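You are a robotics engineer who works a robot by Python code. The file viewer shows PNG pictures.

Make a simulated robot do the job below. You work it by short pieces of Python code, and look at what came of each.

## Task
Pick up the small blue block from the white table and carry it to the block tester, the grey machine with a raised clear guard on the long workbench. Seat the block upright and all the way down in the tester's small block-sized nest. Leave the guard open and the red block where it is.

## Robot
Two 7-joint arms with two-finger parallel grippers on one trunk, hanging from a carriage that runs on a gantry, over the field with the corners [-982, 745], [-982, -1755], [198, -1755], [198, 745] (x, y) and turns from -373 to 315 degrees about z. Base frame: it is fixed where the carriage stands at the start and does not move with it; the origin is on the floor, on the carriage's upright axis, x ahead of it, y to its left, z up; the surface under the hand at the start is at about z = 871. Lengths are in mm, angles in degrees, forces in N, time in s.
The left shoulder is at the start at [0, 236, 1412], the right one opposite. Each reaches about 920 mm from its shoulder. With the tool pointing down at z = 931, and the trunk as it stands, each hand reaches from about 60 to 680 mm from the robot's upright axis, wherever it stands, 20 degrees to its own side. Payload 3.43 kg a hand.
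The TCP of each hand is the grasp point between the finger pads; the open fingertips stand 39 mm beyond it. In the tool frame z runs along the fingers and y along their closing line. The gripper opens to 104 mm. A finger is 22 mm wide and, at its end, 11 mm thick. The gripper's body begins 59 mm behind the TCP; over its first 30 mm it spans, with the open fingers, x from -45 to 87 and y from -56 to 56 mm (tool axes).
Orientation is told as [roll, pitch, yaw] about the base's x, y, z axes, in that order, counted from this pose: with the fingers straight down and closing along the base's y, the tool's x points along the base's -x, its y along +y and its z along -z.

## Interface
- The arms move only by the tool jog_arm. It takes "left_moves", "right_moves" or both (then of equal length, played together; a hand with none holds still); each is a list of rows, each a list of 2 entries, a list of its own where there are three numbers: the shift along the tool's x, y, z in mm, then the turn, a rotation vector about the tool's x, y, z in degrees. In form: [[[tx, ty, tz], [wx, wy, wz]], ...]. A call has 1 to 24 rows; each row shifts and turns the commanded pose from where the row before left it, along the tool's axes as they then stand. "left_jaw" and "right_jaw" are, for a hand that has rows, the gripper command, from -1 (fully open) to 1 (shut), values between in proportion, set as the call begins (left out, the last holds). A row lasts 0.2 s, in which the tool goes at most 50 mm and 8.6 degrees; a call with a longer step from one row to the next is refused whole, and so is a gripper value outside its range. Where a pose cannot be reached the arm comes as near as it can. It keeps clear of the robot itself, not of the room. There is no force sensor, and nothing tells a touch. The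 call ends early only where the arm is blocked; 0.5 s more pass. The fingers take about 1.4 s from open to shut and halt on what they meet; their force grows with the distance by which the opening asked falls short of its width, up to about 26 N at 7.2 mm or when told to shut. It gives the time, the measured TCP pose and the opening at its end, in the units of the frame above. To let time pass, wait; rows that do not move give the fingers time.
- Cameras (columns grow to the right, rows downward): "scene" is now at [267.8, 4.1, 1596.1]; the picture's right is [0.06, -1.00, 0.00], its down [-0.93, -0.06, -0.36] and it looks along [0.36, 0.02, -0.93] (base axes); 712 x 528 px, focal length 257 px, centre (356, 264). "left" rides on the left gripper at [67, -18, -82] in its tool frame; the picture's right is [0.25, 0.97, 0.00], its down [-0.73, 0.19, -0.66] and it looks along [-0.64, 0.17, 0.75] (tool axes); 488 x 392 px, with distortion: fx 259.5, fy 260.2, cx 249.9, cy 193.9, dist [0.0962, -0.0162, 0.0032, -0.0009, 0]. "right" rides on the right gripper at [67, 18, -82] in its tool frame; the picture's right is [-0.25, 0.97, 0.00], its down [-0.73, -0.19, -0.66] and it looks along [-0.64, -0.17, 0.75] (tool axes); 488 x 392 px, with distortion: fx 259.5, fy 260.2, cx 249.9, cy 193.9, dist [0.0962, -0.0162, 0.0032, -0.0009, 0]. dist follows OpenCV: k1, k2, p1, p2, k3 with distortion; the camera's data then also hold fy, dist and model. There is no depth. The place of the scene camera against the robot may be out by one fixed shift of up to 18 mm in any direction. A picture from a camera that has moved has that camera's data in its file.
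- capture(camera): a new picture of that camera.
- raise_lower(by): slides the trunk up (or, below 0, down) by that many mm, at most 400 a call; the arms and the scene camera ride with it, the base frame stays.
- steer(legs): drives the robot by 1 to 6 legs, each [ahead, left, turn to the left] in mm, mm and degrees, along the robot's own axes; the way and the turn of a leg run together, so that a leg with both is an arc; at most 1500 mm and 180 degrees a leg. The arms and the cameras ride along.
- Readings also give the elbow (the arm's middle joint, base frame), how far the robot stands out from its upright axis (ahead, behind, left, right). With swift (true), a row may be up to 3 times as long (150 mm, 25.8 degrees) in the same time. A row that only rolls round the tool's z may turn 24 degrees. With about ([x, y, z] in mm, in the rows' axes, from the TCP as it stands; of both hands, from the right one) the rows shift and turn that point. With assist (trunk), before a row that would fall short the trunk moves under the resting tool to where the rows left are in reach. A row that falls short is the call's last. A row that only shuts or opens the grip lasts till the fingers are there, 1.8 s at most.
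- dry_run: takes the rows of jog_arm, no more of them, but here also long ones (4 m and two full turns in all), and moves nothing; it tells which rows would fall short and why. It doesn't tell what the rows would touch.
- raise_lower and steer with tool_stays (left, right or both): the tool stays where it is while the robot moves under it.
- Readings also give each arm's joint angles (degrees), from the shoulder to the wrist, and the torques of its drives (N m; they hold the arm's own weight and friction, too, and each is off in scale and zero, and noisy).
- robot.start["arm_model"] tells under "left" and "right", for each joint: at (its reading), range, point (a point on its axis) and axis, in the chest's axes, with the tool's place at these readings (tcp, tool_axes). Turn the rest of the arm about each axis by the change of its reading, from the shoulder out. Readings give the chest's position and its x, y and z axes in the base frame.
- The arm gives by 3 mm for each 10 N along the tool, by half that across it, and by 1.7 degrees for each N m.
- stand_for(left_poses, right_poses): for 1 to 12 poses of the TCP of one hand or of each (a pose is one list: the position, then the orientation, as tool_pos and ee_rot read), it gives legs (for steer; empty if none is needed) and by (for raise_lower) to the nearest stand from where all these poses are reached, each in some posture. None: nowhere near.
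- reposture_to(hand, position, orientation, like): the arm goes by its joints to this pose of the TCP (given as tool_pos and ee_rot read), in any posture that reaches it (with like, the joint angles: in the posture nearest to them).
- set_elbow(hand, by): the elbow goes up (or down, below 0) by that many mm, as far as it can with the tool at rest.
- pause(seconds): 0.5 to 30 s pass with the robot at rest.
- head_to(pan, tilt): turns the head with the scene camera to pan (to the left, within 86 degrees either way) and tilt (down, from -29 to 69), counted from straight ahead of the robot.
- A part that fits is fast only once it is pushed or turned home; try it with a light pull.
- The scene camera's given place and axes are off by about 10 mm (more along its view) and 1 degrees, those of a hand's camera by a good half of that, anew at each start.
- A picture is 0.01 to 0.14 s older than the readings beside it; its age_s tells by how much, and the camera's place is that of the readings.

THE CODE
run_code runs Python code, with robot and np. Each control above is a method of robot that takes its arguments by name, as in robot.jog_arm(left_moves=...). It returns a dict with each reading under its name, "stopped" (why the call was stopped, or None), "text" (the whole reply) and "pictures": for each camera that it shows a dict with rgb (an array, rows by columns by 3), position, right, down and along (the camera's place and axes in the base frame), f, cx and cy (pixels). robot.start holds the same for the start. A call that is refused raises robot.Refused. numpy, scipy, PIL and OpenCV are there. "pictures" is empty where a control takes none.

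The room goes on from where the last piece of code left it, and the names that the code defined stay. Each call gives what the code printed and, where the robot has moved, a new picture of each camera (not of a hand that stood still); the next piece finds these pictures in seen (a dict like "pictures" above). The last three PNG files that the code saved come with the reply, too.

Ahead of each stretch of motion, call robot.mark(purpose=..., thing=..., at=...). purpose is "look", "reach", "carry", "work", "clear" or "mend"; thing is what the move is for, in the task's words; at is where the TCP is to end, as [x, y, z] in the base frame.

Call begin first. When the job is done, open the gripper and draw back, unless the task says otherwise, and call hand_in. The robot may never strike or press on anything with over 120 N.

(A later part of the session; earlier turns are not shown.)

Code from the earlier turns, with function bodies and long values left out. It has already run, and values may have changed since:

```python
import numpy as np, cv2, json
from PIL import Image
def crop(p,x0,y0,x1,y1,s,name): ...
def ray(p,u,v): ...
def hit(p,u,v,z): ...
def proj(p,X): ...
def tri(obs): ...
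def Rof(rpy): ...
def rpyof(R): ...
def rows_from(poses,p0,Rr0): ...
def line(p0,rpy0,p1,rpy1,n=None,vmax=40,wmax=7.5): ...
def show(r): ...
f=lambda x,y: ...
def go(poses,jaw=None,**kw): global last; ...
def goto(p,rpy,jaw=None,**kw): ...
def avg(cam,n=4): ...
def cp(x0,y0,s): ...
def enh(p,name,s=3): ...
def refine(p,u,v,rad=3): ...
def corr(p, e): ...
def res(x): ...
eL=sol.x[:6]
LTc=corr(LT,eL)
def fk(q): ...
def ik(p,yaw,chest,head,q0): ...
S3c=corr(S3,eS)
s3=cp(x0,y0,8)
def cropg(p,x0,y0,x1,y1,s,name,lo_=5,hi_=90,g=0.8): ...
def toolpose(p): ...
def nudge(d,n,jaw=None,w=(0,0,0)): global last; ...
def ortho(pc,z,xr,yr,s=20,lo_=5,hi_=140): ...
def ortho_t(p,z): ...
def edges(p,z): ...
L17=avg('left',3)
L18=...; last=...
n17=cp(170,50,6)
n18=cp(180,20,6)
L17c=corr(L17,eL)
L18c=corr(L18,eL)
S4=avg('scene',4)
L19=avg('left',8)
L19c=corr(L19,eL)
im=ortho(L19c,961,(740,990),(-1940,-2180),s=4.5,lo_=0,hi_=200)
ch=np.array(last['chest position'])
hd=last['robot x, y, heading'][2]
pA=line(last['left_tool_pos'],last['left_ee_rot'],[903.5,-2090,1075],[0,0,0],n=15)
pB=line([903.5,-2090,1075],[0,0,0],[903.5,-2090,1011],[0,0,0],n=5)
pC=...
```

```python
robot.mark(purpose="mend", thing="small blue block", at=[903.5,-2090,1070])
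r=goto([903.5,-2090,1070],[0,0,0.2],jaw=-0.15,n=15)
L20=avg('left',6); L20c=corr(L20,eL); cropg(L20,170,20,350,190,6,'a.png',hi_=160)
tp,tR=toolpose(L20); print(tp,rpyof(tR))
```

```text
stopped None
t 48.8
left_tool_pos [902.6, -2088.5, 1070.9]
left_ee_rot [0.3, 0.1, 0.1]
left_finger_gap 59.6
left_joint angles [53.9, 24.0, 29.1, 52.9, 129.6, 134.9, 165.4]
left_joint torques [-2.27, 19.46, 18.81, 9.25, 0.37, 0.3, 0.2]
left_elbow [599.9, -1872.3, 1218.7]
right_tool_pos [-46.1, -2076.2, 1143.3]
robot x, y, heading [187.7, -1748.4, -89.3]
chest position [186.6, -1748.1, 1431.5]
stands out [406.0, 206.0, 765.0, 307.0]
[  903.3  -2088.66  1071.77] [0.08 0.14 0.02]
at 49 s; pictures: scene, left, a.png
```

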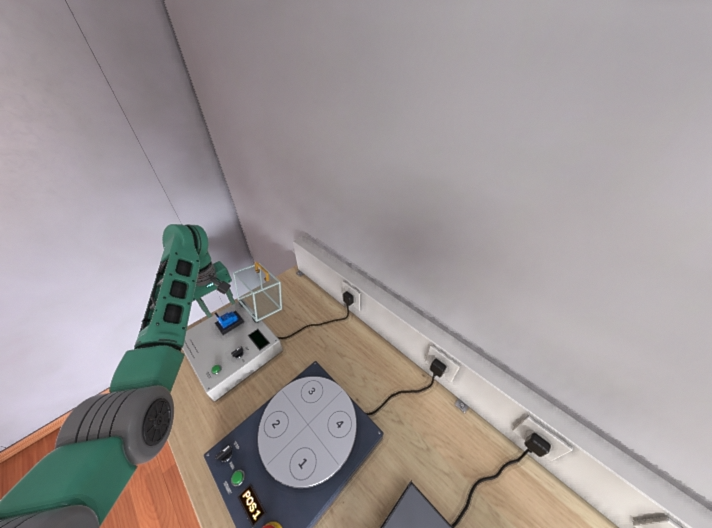

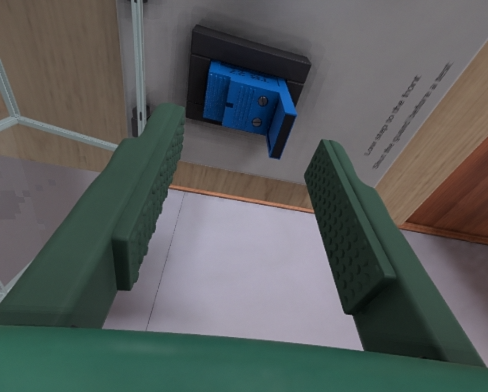

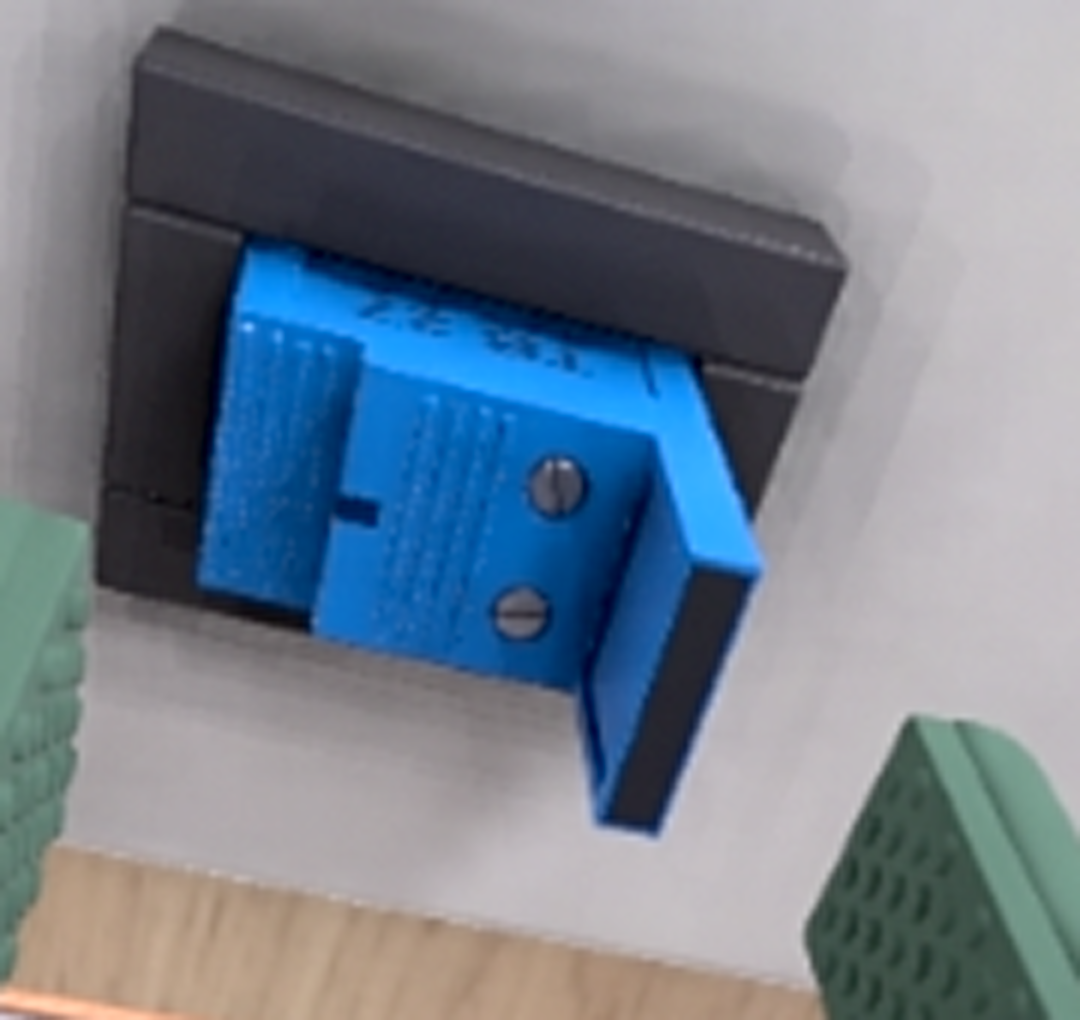

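```python
n20=cp(170,20,6); H=tp[2]-961
for nm,q,h in [('step near',(233,312),33),('step far',(197,585),33),('tab near',(763,572),63.5),('tab far',(659,836),63.5),('rim oL',(136,62),15),('rim oR',(848,268),15),('pL',(243,233),15),('pR',(703,364),15),('rim farL',(97,585),15)]:
    print(nm,hit(LTc,*n20(*q),H-h),hit(L20c,*n20(*q),961+h))
```

```text
step near [ 11.25 -25.49  77.77] [  891.88 -2114.04   994.  ]
step far [-15.17 -25.56  77.77] [  918.26 -2114.1    994.  ]
tab near [11.71 20.81 47.27] [  891.5  -2067.76  1024.5 ]
tab far [-14.4   20.68  47.27] [  917.58 -2067.91  1024.5 ]
rim oL [ 24.16 -37.8   95.77] [  878.92 -2126.32   976.  ]
rim oR [24.3  32.43 95.77] [  878.78 -2056.07   976.  ]
pL [ 12.94 -26.53  95.77] [  890.14 -2115.06   976.  ]
pR [12.52 21.43 95.77] [  890.56 -2067.08   976.  ]
rim farL [-26.69 -37.53  95.77] [  929.72 -2126.03   976.  ]
at 49 s; pictures: none, as the robot has not moved
```

```python
robot.mark(purpose="mend", thing="small blue block", at=[904.5,-2091,1010.5])
last=robot.jog_arm(left_moves=[[[-0.7,-1.0,8],[0,0,0]],[[-0.7,-1.3,16],[0,0,0]],[[0,0,17],[0,0,0]],[[0,0,13],[0,0,0]],[[0,0,7],[0,0,0]]]); show(last)
L21=avg('left',6); L21c=corr(L21,eL); cropg(L21,160,35,360,235,5,'a.png',hi_=160)
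tp,tR=toolpose(L21); print(tp,rpyof(tR))
```

```text
stopped None
t 50.2
left_tool_pos [904.5, -2089.9, 1010.1]
left_ee_rot [0.3, 0.1, 0.0]
left_finger_gap 59.6
left_joint angles [53.9, 26.2, 20.7, 52.9, 136.4, 124.4, 172.2]
left_joint torques [-1.94, 19.08, 17.75, 8.59, 0.25, 0.37, 0.28]
left_elbow [596.7, -1870.3, 1195.6]
right_tool_pos [-46.0, -2076.3, 1143.3]
robot x, y, heading [187.7, -1748.4, -89.3]
chest position [188.0, -1747.3, 1425.7]
stands out [408.0, 207.0, 768.0, 307.0]
[  903.99 -2089.22  1009.77] [0.11 0.05 0.1 ]
at 50 s; pictures: scene, left, a.png
```

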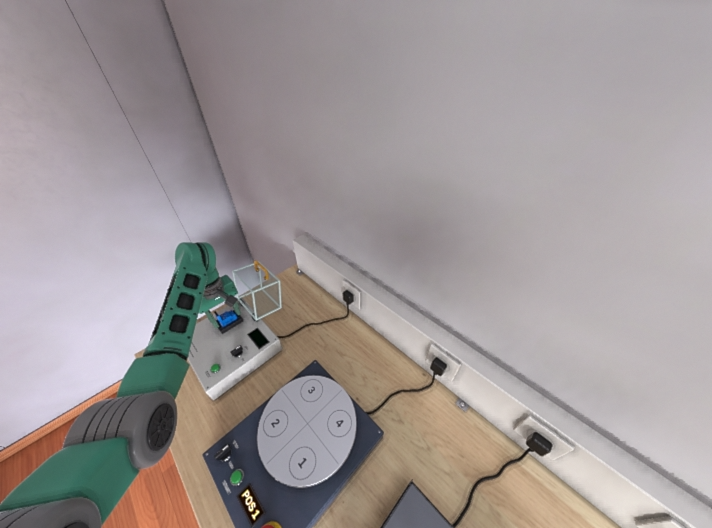

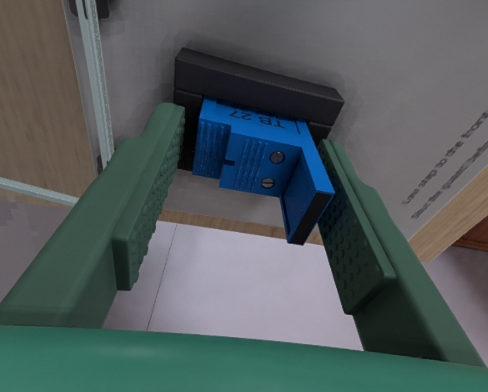

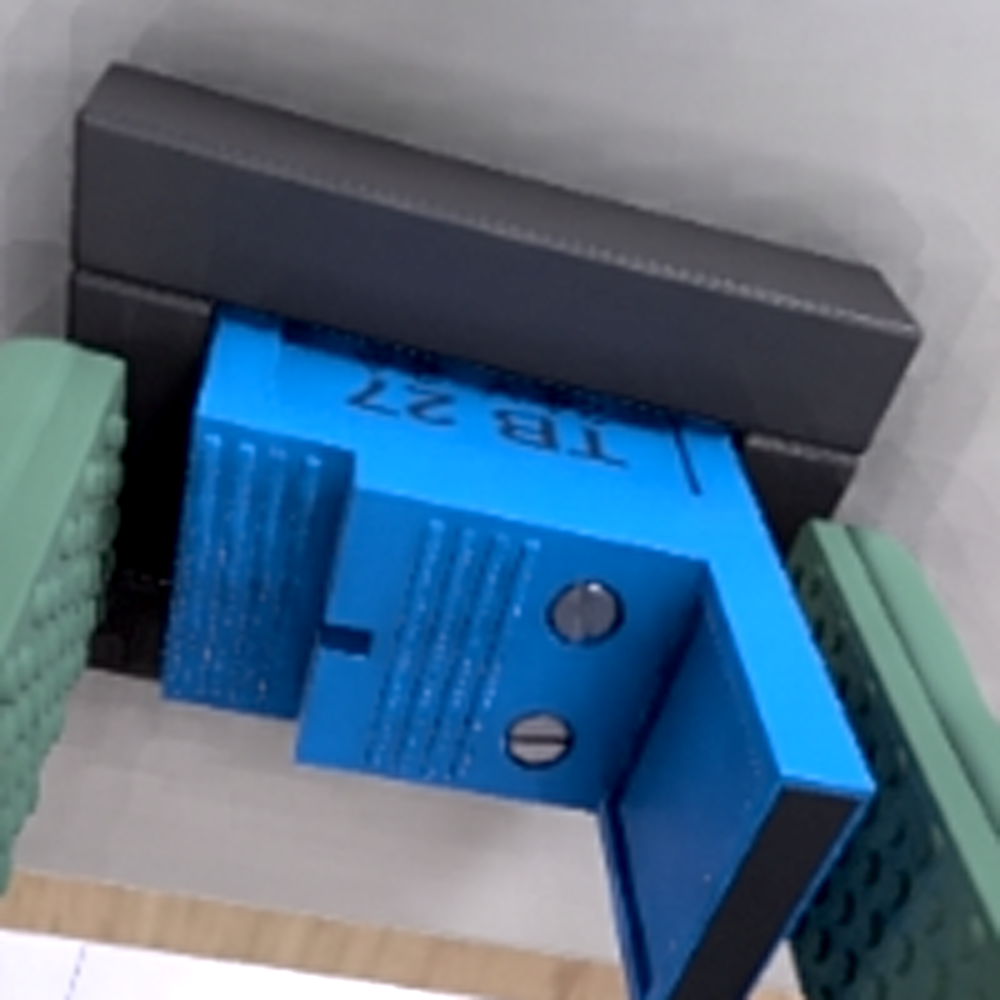

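```python
n21=cp(160,35,5); H=tp[2]-961
for nm,q,h in [('step near',(195,412),33),('step far',(162,698),33),('tab near',(877,790),63.5),('rim oL',(80,114),15),('rim oR',(922,332),15),('pL',(214,303),15),('pR',(745,434),15)]:
    print(nm,hit(LTc,*n21(*q),H-h))
robot.mark(purpose="mend", thing="small blue block", at=[904.5,-2090,1010])
last=robot.jog_arm(left_moves=[[[0,0,0],[0,0,0]]],left_jaw=1.0); show(last)
L22=avg('left',6); cropg(L22,160,35,360,235,5,'a.png',hi_=160); print(toolpose(L22)[0],rpyof(toolpose(L22)[1]))
if 41<last['left_finger_gap']<49:
    robot.mark(purpose="mend", thing="small blue block", at=[904.5,-2090,1045])
    last=robot.jog_arm(left_moves=[[[0,0,-4],[0,0,0]],[[0,0,-7],[0,0,0]],[[0,0,-9],[0,0,0]],[[0,0,-10],[0,0,0]],[[0,0,-6],[0,0,0]]]); show(last)
    L23=avg('left',6); cropg(L23,160,35,360,235,5,'b.png',hi_=160); print(toolpose(L23)[0],rpyof(toolpose(L23)[1]))
```

```text
step near [ 14.54 -23.25  15.77]
step far [-11.79 -23.    15.77]
tab near [ 15.16  21.91 -14.73]
rim oL [ 26.63 -35.26  33.77]
rim oR [27.   33.64 33.77]
pL [ 15.46 -24.11  33.77]
pR [15.31 22.86 33.77]
stopped None
t 51.6
left_tool_pos [904.3, -2089.8, 1009.9]
left_ee_rot [0.2, 0.1, 0.0]
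left_finger_gap 45.8
left_joint angles [53.9, 26.2, 20.7, 53.0, 136.5, 124.4, 172.2]
left_joint torques [-3.01, 19.74, 17.43, 8.69, 0.28, 0.28, 0.28]
left_elbow [596.0, -1868.0, 1194.1]
right_tool_pos [-46.1, -2076.3, 1143.3]
robot x, y, heading [187.7, -1748.4, -89.3]
chest position [188.0, -1747.3, 1425.7]
stands out [408.0, 207.0, 768.0, 307.0]
[  903.8  -2089.05  1009.67] [0.09 0.05 0.1 ]
stopped None
t 53.1
left_tool_pos [904.4, -2089.9, 1045.3]
left_ee_rot [0.2, 0.1, 0.1]
left_finger_gap 45.8
left_joint angles [53.9, 25.6, 24.5, 54.0, 132.0, 131.4, 167.8]
left_joint torques [-3.67, 20.08, 17.92, 8.41, 0.16, 0.42, 0.25]
left_elbow [598.7, -1874.3, 1204.3]
right_tool_pos [-46.0, -2076.3, 1143.3]
robot x, y, heading [187.7, -1748.4, -89.3]
chest position [188.0, -1747.3, 1425.7]
stands out [408.0, 207.0, 767.0, 307.0]
[  905.39 -2090.12  1046.51] [0.19 0.13 0.09]
at 53 s; pictures: scene, left, a.png, b.png
```

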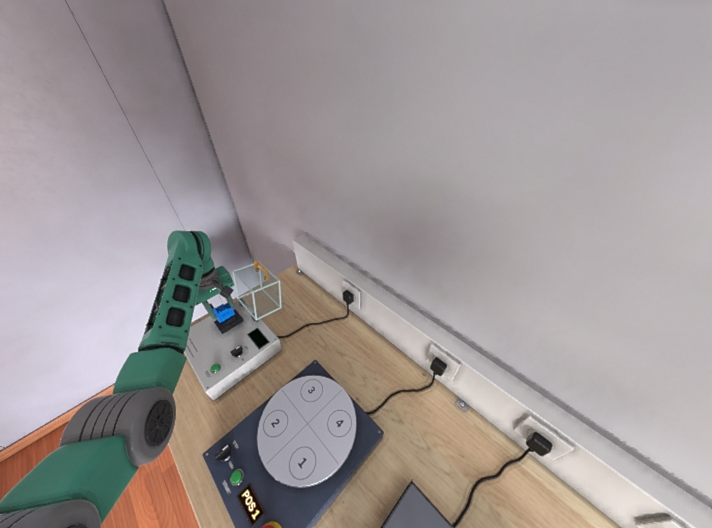

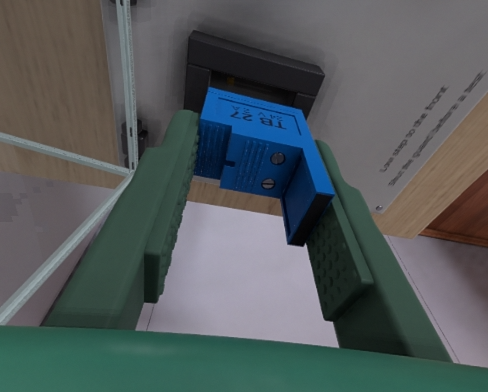

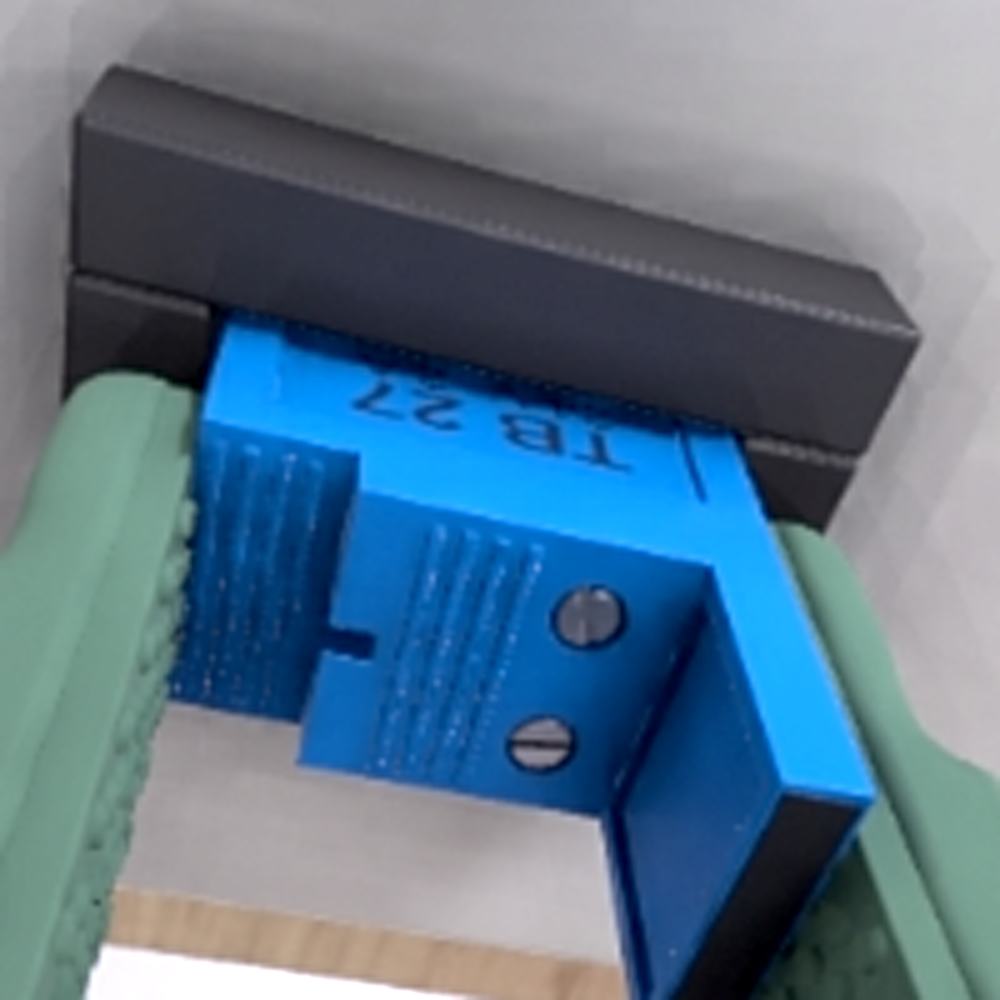

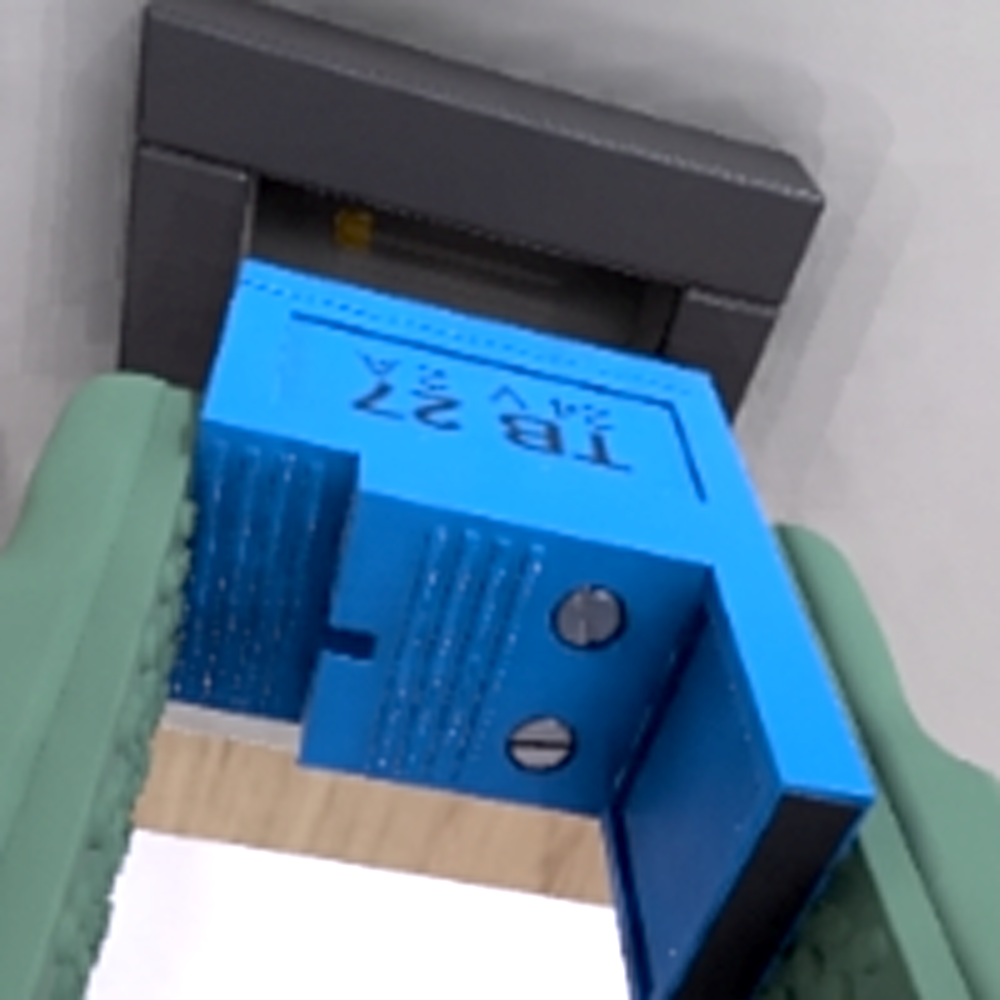

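```python
robot.mark(purpose="mend", thing="small blue block", at=[902,-2090.5,1031])
rows=[[[0,0,0],[0,0,float(t)]] for t in [8,16,21,22,22,22,22,21,16,10]]
rows+=[[[-1.3,0.3,6],[0,0,0]],[[-1.1,0.3,6],[0,0,0]],[[0,0,3],[0,0,0]]]
print(robot.dry_run(left_moves=rows)['text'])
last=robot.jog_arm(left_moves=rows); show(last)
L24=avg('left',8); cropg(L24,160,35,360,235,5,'a.png',hi_=160); print(toolpose(L24)[0],rpyof(toolpose(L24)[1]))
```

```text
every row is in reach
stopped None
t 56.0
left_tool_pos [901.7, -2091.8, 1031.7]
left_ee_rot [-0.1, 0.0, -179.8]
left_finger_gap 45.8
left_joint angles [53.7, 19.7, 39.5, 39.0, 138.0, 121.8, -5.9]
left_joint torques [-3.05, 19.21, 18.61, 8.7, 0.4, 0.25, 0.33]
left_elbow [595.1, -1870.7, 1229.7]
right_tool_pos [-46.2, -2076.2, 1143.3]
robot x, y, heading [187.7, -1748.4, -89.3]
chest position [186.4, -1747.4, 1431.5]
stands out [408.0, 206.0, 808.0, 307.0]
[  901.93 -2090.56  1030.44] [  -0.1     0.03 -179.73]
at 56 s; pictures: scene, left, a.png
```

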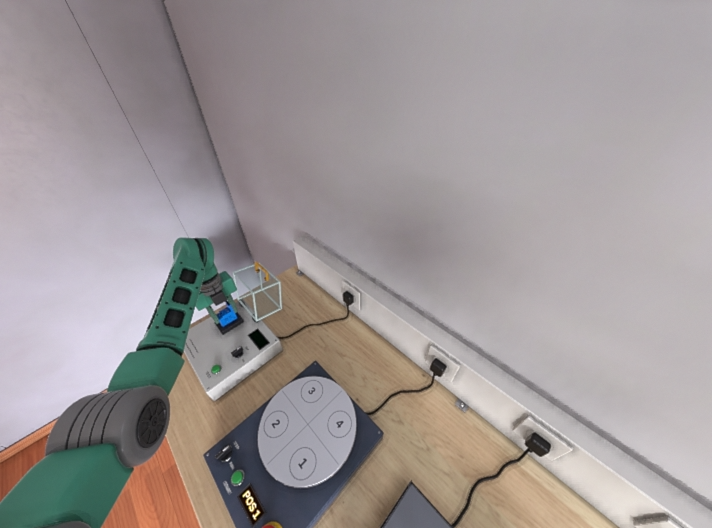

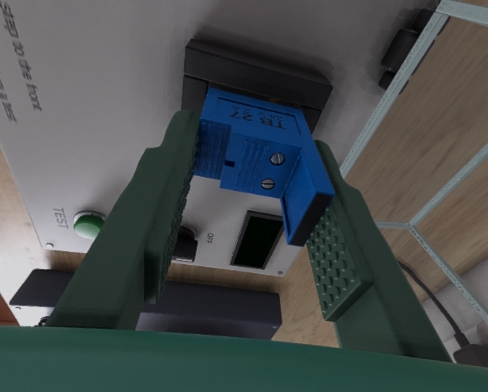

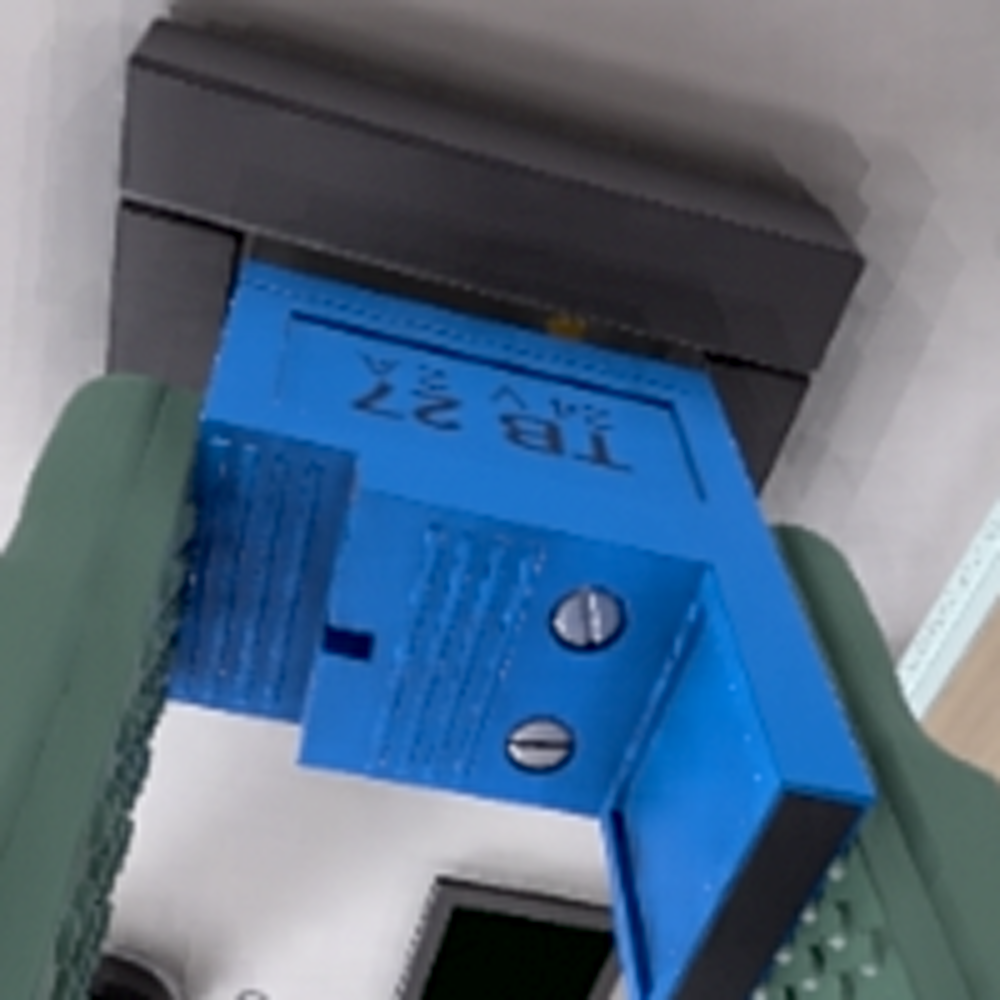

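```python
ref=dict(oL=(78,117),oR=(921,334),sL=(70,268),sR=(862,457),pL=(211,303),pR=(748,436))
now=dict(oL=(130,58),oR=(864,260),sL=(121,197),sR=(813,375),pL=(244,230),pR=(706,350))
up=dict(oL=(146,6),oR=(825,203),sL=(139,143),sR=(783,308),pL=(254,173),pR=(686,286))
def rep(nm,D,z):
    X={k:hit(LTc,*n21(*v),z)[:2] for k,v in D.items()}
    o=X['oR']-X['oL']; s=X['sR']-X['sL']
    print(nm,z,'len',np.linalg.norm(o).round(2),np.linalg.norm(s).round(2),'mid o',(X['oR']+X['oL'])/2,'mid s',(X['sR']+X['sL'])/2,'mid p',(X['pR']+X['pL'])/2,'plen',(X['pR']-X['pL'])[1].round(2),'ang',np.degrees(np.arctan2(o[0],o[1])).round(2),np.degrees(np.arctan2(s[0],s[1])).round(2))
for z in (34,35): rep('ref',ref,z)
for z in (70,71): rep('up',up,z)
for z in (54,55,56): rep('now',now,z)
for z in (49,50): print('block',hit(LTc,*n21(243,258),z),hit(LTc,*n21(708,373),z))
```

```text
ref 34 len 69.18 69.54 mid o [26.54 -0.84] mid s [15.38 -0.77] mid p [15.2  -0.54] plen 47.64 ang 0.36 0.3
ref 35 len 69.81 70.18 mid o [26.25 -0.7 ] mid s [14.98 -0.63] mid p [14.8  -0.39] plen 48.08 ang 0.36 0.3
up 70 len 70.0 70.02 mid o [26.49 -0.95] mid s [15.12 -0.71] mid p [15.1  -0.59] plen 47.24 ang -0.27 0.47
up 71 len 70.49 70.5 mid o [26.27 -0.84] mid s [14.82 -0.6 ] mid p [14.8  -0.48] plen 47.57 ang -0.27 0.47
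now 54 len 69.13 69.26 mid o [26.08 -0.27] mid s [14.72 -0.21] mid p [14.69 -0.35] plen 46.49 ang 0.0 -0.07
now 55 len 69.67 69.8 mid o [25.83 -0.14] mid s [14.38 -0.08] mid p [14.35 -0.22] plen 46.85 ang 0.0 -0.07
now 56 len 70.2 70.34 mid o [25.57 -0.02] mid s [14.04  0.05] mid p [14.01 -0.1 ] plen 47.21 ang 0.0 -0.07
block [ 14.07 -23.09  49.  ] [14.25 22.4  49.  ]
block [ 13.7  -23.14  50.  ] [13.89 22.72 50.  ]
at 56 s; pictures: none, as the robot has not moved
```

```python
robot.mark(purpose="carry", thing="small blue block", at=[902,-2090.5,1021.5])
last=robot.jog_arm(left_moves=[[[0,0,1.5],[0,0,0.15]],[[0,0,2.5],[0,0,0.1]],[[0,0,2.5],[0,0,0]],[[0,0,2.5],[0,0,0]]]); show(last)
L25=avg('left',6); cropg(L25,160,35,360,235,5,'a.png',hi_=160); print(toolpose(L25)[0],rpyof(toolpose(L25)[1]))
```

```text
stopped None
t 57.2
left_tool_pos [901.8, -2090.7, 1021.4]
left_ee_rot [-0.1, 0.1, 179.8]
left_finger_gap 45.8
left_joint angles [53.7, 19.9, 38.3, 38.9, 139.0, 120.1, -5.4]
left_joint torques [-2.09, 19.59, 18.87, 8.67, 0.37, 0.27, 0.34]
left_elbow [597.8, -1868.5, 1226.3]
right_tool_pos [-46.1, -2076.2, 1143.3]
robot x, y, heading [187.7, -1748.4, -89.3]
chest position [186.4, -1747.5, 1431.5]
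stands out [408.0, 206.0, 808.0, 307.0]
[  902.29 -2090.46  1020.66] [ -0.06   0.02 179.87]
at 57 s; pictures: scene, left, a.png
```

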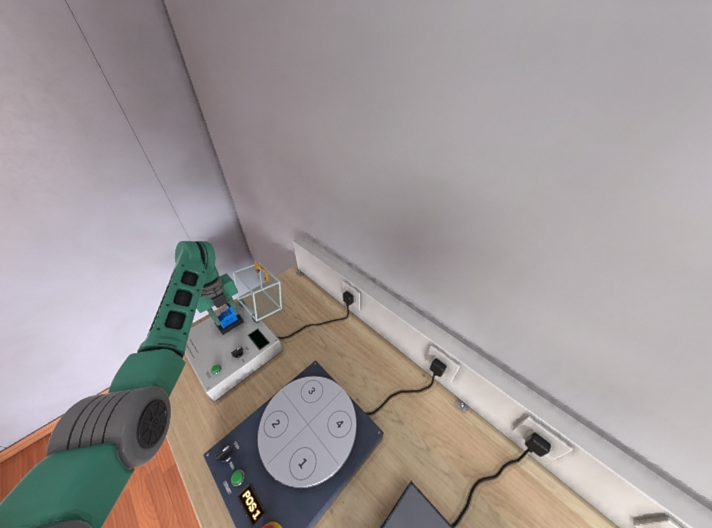

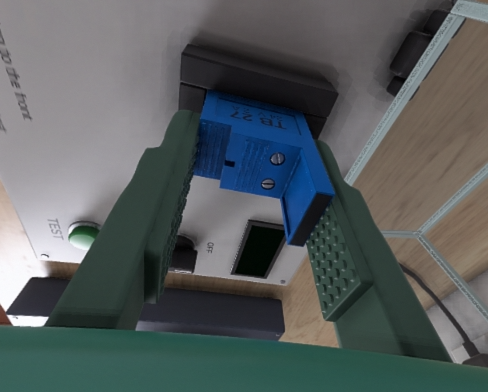

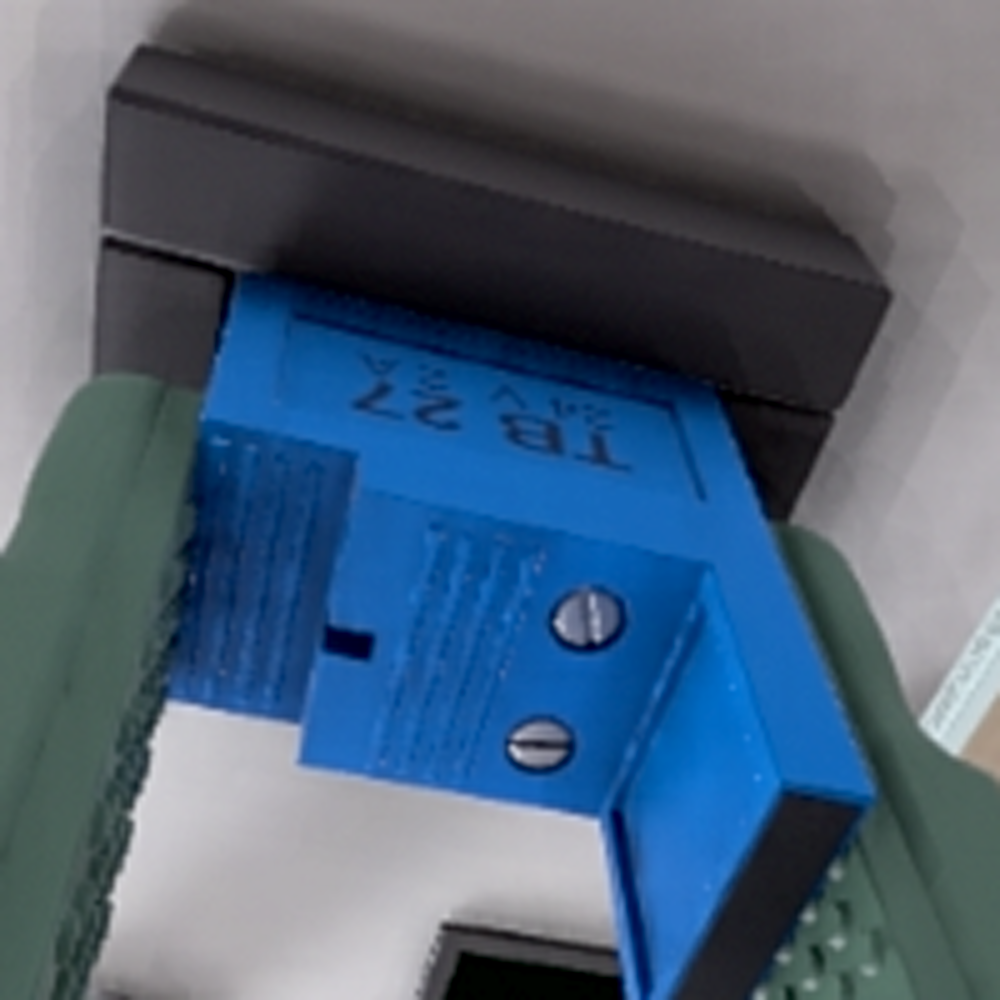

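```python
robot.mark(purpose="carry", thing="small blue block", at=[902,-2090.5,1010])
last=robot.jog_arm(left_moves=[[[0,0,3],[0,0,0]],[[0,0,4.5],[0,0,0]],[[0,0,4],[0,0,0]],[[0,0,2.5],[0,0,0]]]); show(last)
L26=avg('left',6); cropg(L26,160,35,360,235,5,'a.png',hi_=160); print(toolpose(L26)[0],rpyof(toolpose(L26)[1]))
```

```text
stopped None
t 58.2
left_tool_pos [902.0, -2090.3, 1010.8]
left_ee_rot [0.0, 0.1, 179.8]
left_finger_gap 45.8
left_joint angles [53.7, 20.3, 36.8, 38.8, 140.2, 118.1, -4.2]
left_joint torques [-2.34, 17.58, 16.77, 7.74, 0.33, -0.05, 0.37]
left_elbow [593.1, -1872.6, 1222.0]
right_tool_pos [-45.9, -2076.3, 1143.2]
robot x, y, heading [187.7, -1748.4, -89.3]
chest position [186.6, -1747.5, 1431.6]
stands out [408.0, 206.0, 808.0, 307.0]
[  902.69 -2090.86  1010.25] [ -0.03   0.03 179.83]
at 58 s; pictures: scene, left, a.png
```

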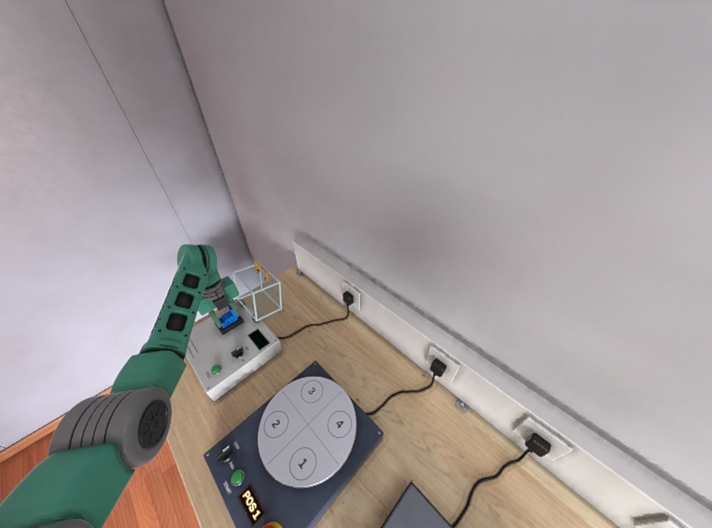

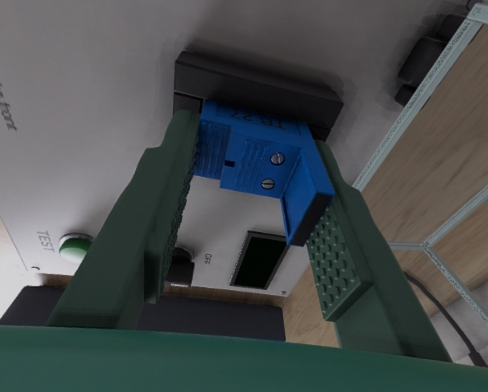

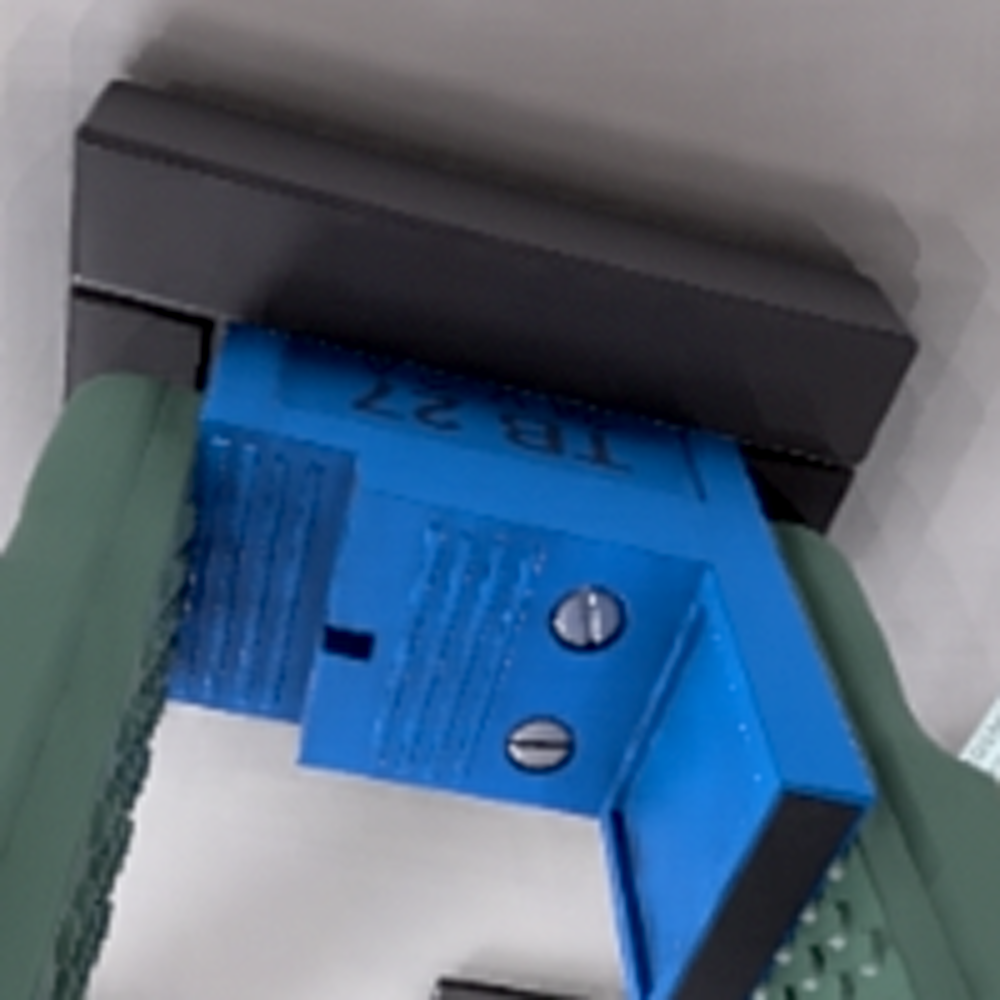

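```python
robot.mark(purpose="clear", thing="small blue block", at=[902,-2090.5,1011])
last=robot.jog_arm(left_moves=[[[0,0,-3.2],[0,0,0]]])
last=robot.jog_arm(left_moves=[[[0,0,0],[0,0,0]]],left_jaw=-0.13); show(last)
L27=avg('left',3); cropg(L27,160,35,360,235,5,'a.png',hi_=160)
if last['left_finger_gap']>54:
    robot.mark(purpose="clear", thing="small blue block", at=[902,-2090,1085])
    last=robot.jog_arm(left_moves=[[[0,0,-8],[0,0,0]],[[0,0,-22],[0,0,0]],[[0,0,-27],[0,0,0]],[[0,0,-18],[0,0,0]]])
    L28=robot.capture(camera='left')['pictures']['left']; cropg(L28,170,10,350,190,5,'b.png',hi_=160)
    robot.mark(purpose="clear", thing="small blue block", at=[850,-1990,1165])
    r=goto([850,-1990,1165],[0,0,-160],jaw=-1.0,n=6)
    S5=avg('scene',4); crop(S5,158,235,298,395,6,'c.png')
```

```text
stopped None
t 59.7
left_tool_pos [901.5, -2091.3, 1009.1]
left_ee_rot [0.0, 0.1, 179.8]
left_finger_gap 59.3
left_joint angles [53.7, 20.1, 37.0, 39.0, 140.0, 118.3, -4.3]
left_joint torques [-2.33, 19.76, 18.13, 8.57, 0.28, 0.32, 0.34]
left_elbow [593.4, -1868.9, 1221.2]
right_tool_pos [-46.1, -2076.3, 1143.3]
robot x, y, heading [187.7, -1748.4, -89.3]
chest position [186.5, -1747.5, 1431.5]
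stands out [408.0, 206.0, 808.0, 307.0]
stopped None
t 62.7
left_tool_pos [849.5, -1991.0, 1165.7]
left_ee_rot [-0.2, 0.0, -160.0]
left_finger_gap 103.5
left_joint angles [59.5, -8.7, 75.3, 49.9, 110.6, 158.5, -19.3]
left_joint torques [-2.8, 14.94, 19.09, 8.25, 0.14, 0.36, 0.27]
left_elbow [544.7, -1814.5, 1248.3]
right_tool_pos [-46.1, -2076.3, 1143.2]
robot x, y, heading [187.7, -1748.4, -89.3]
chest position [187.8, -1747.6, 1435.8]
stands out [385.0, 205.0, 745.0, 307.0]
at 63 s; pictures: scene, left, a.png, b.png, c.png
```

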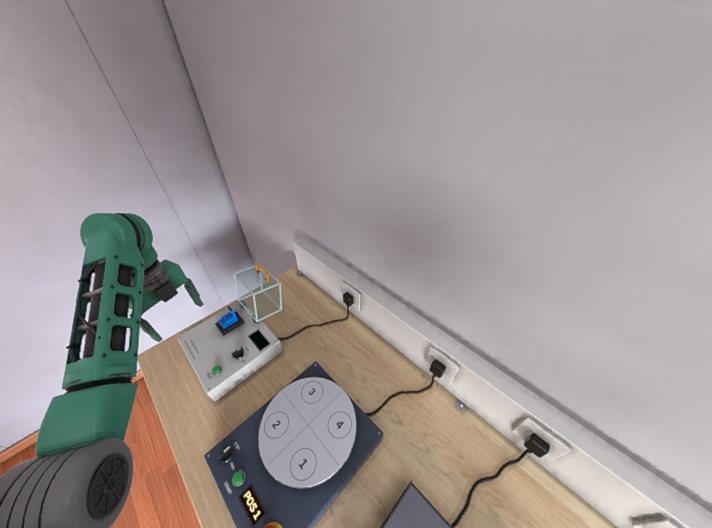

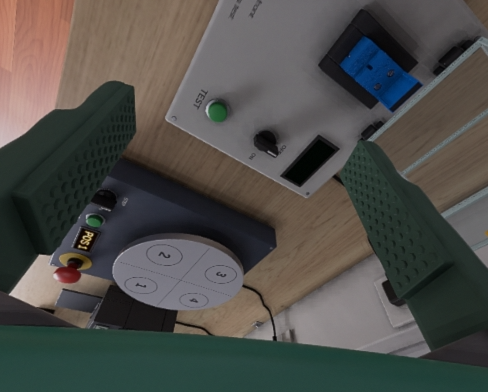

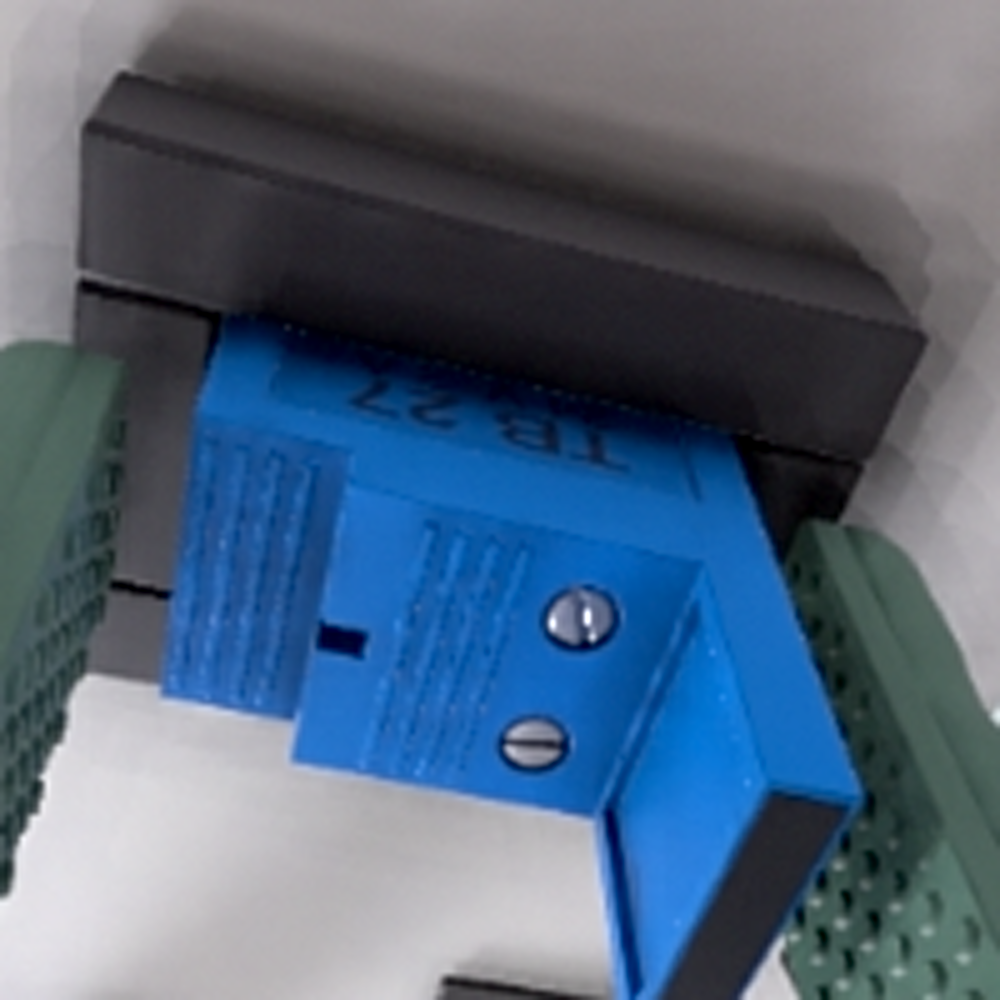

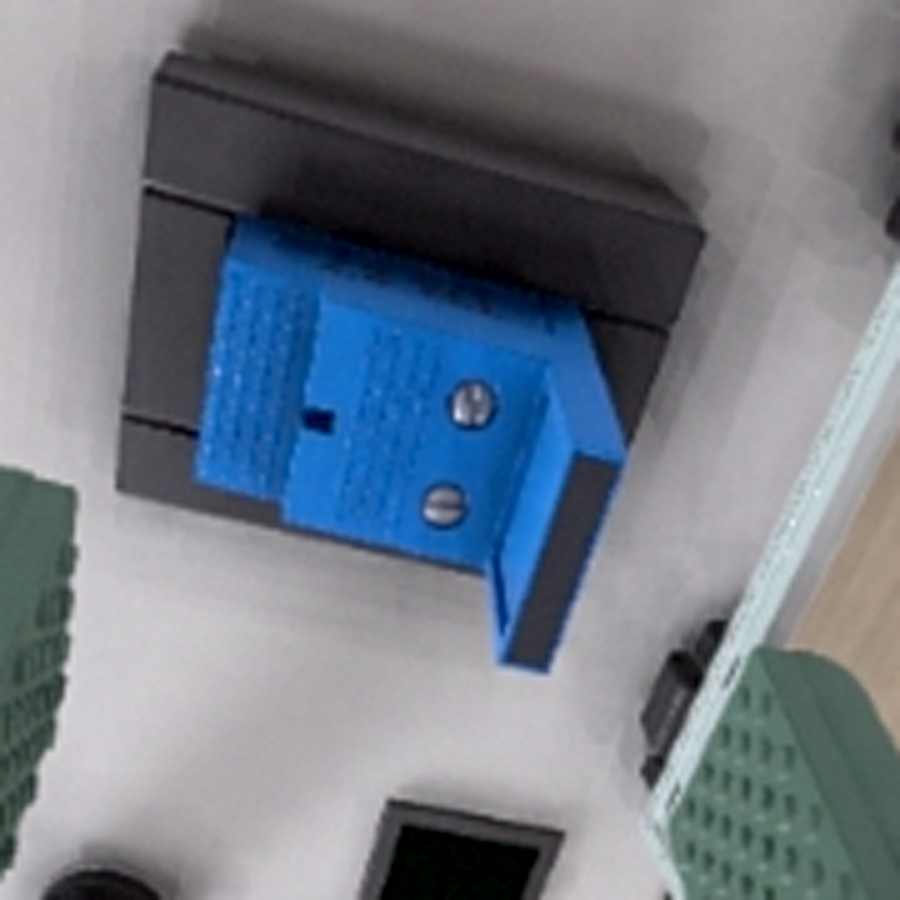

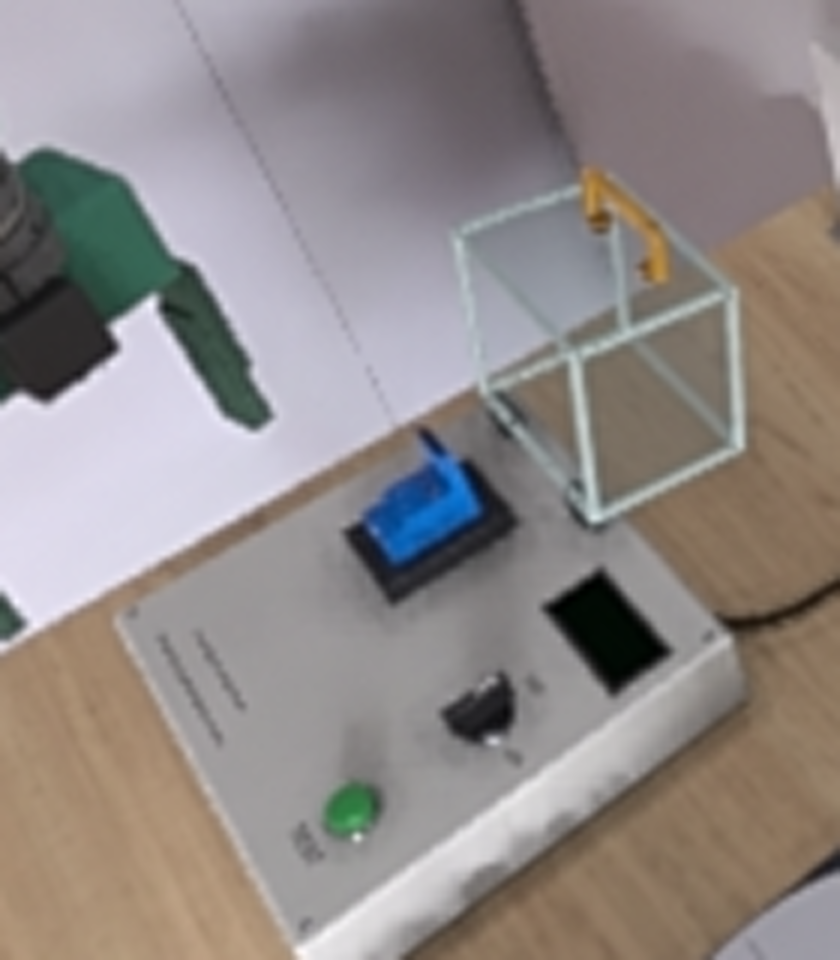

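Request:
hand_in()

```text
Handed in.
```

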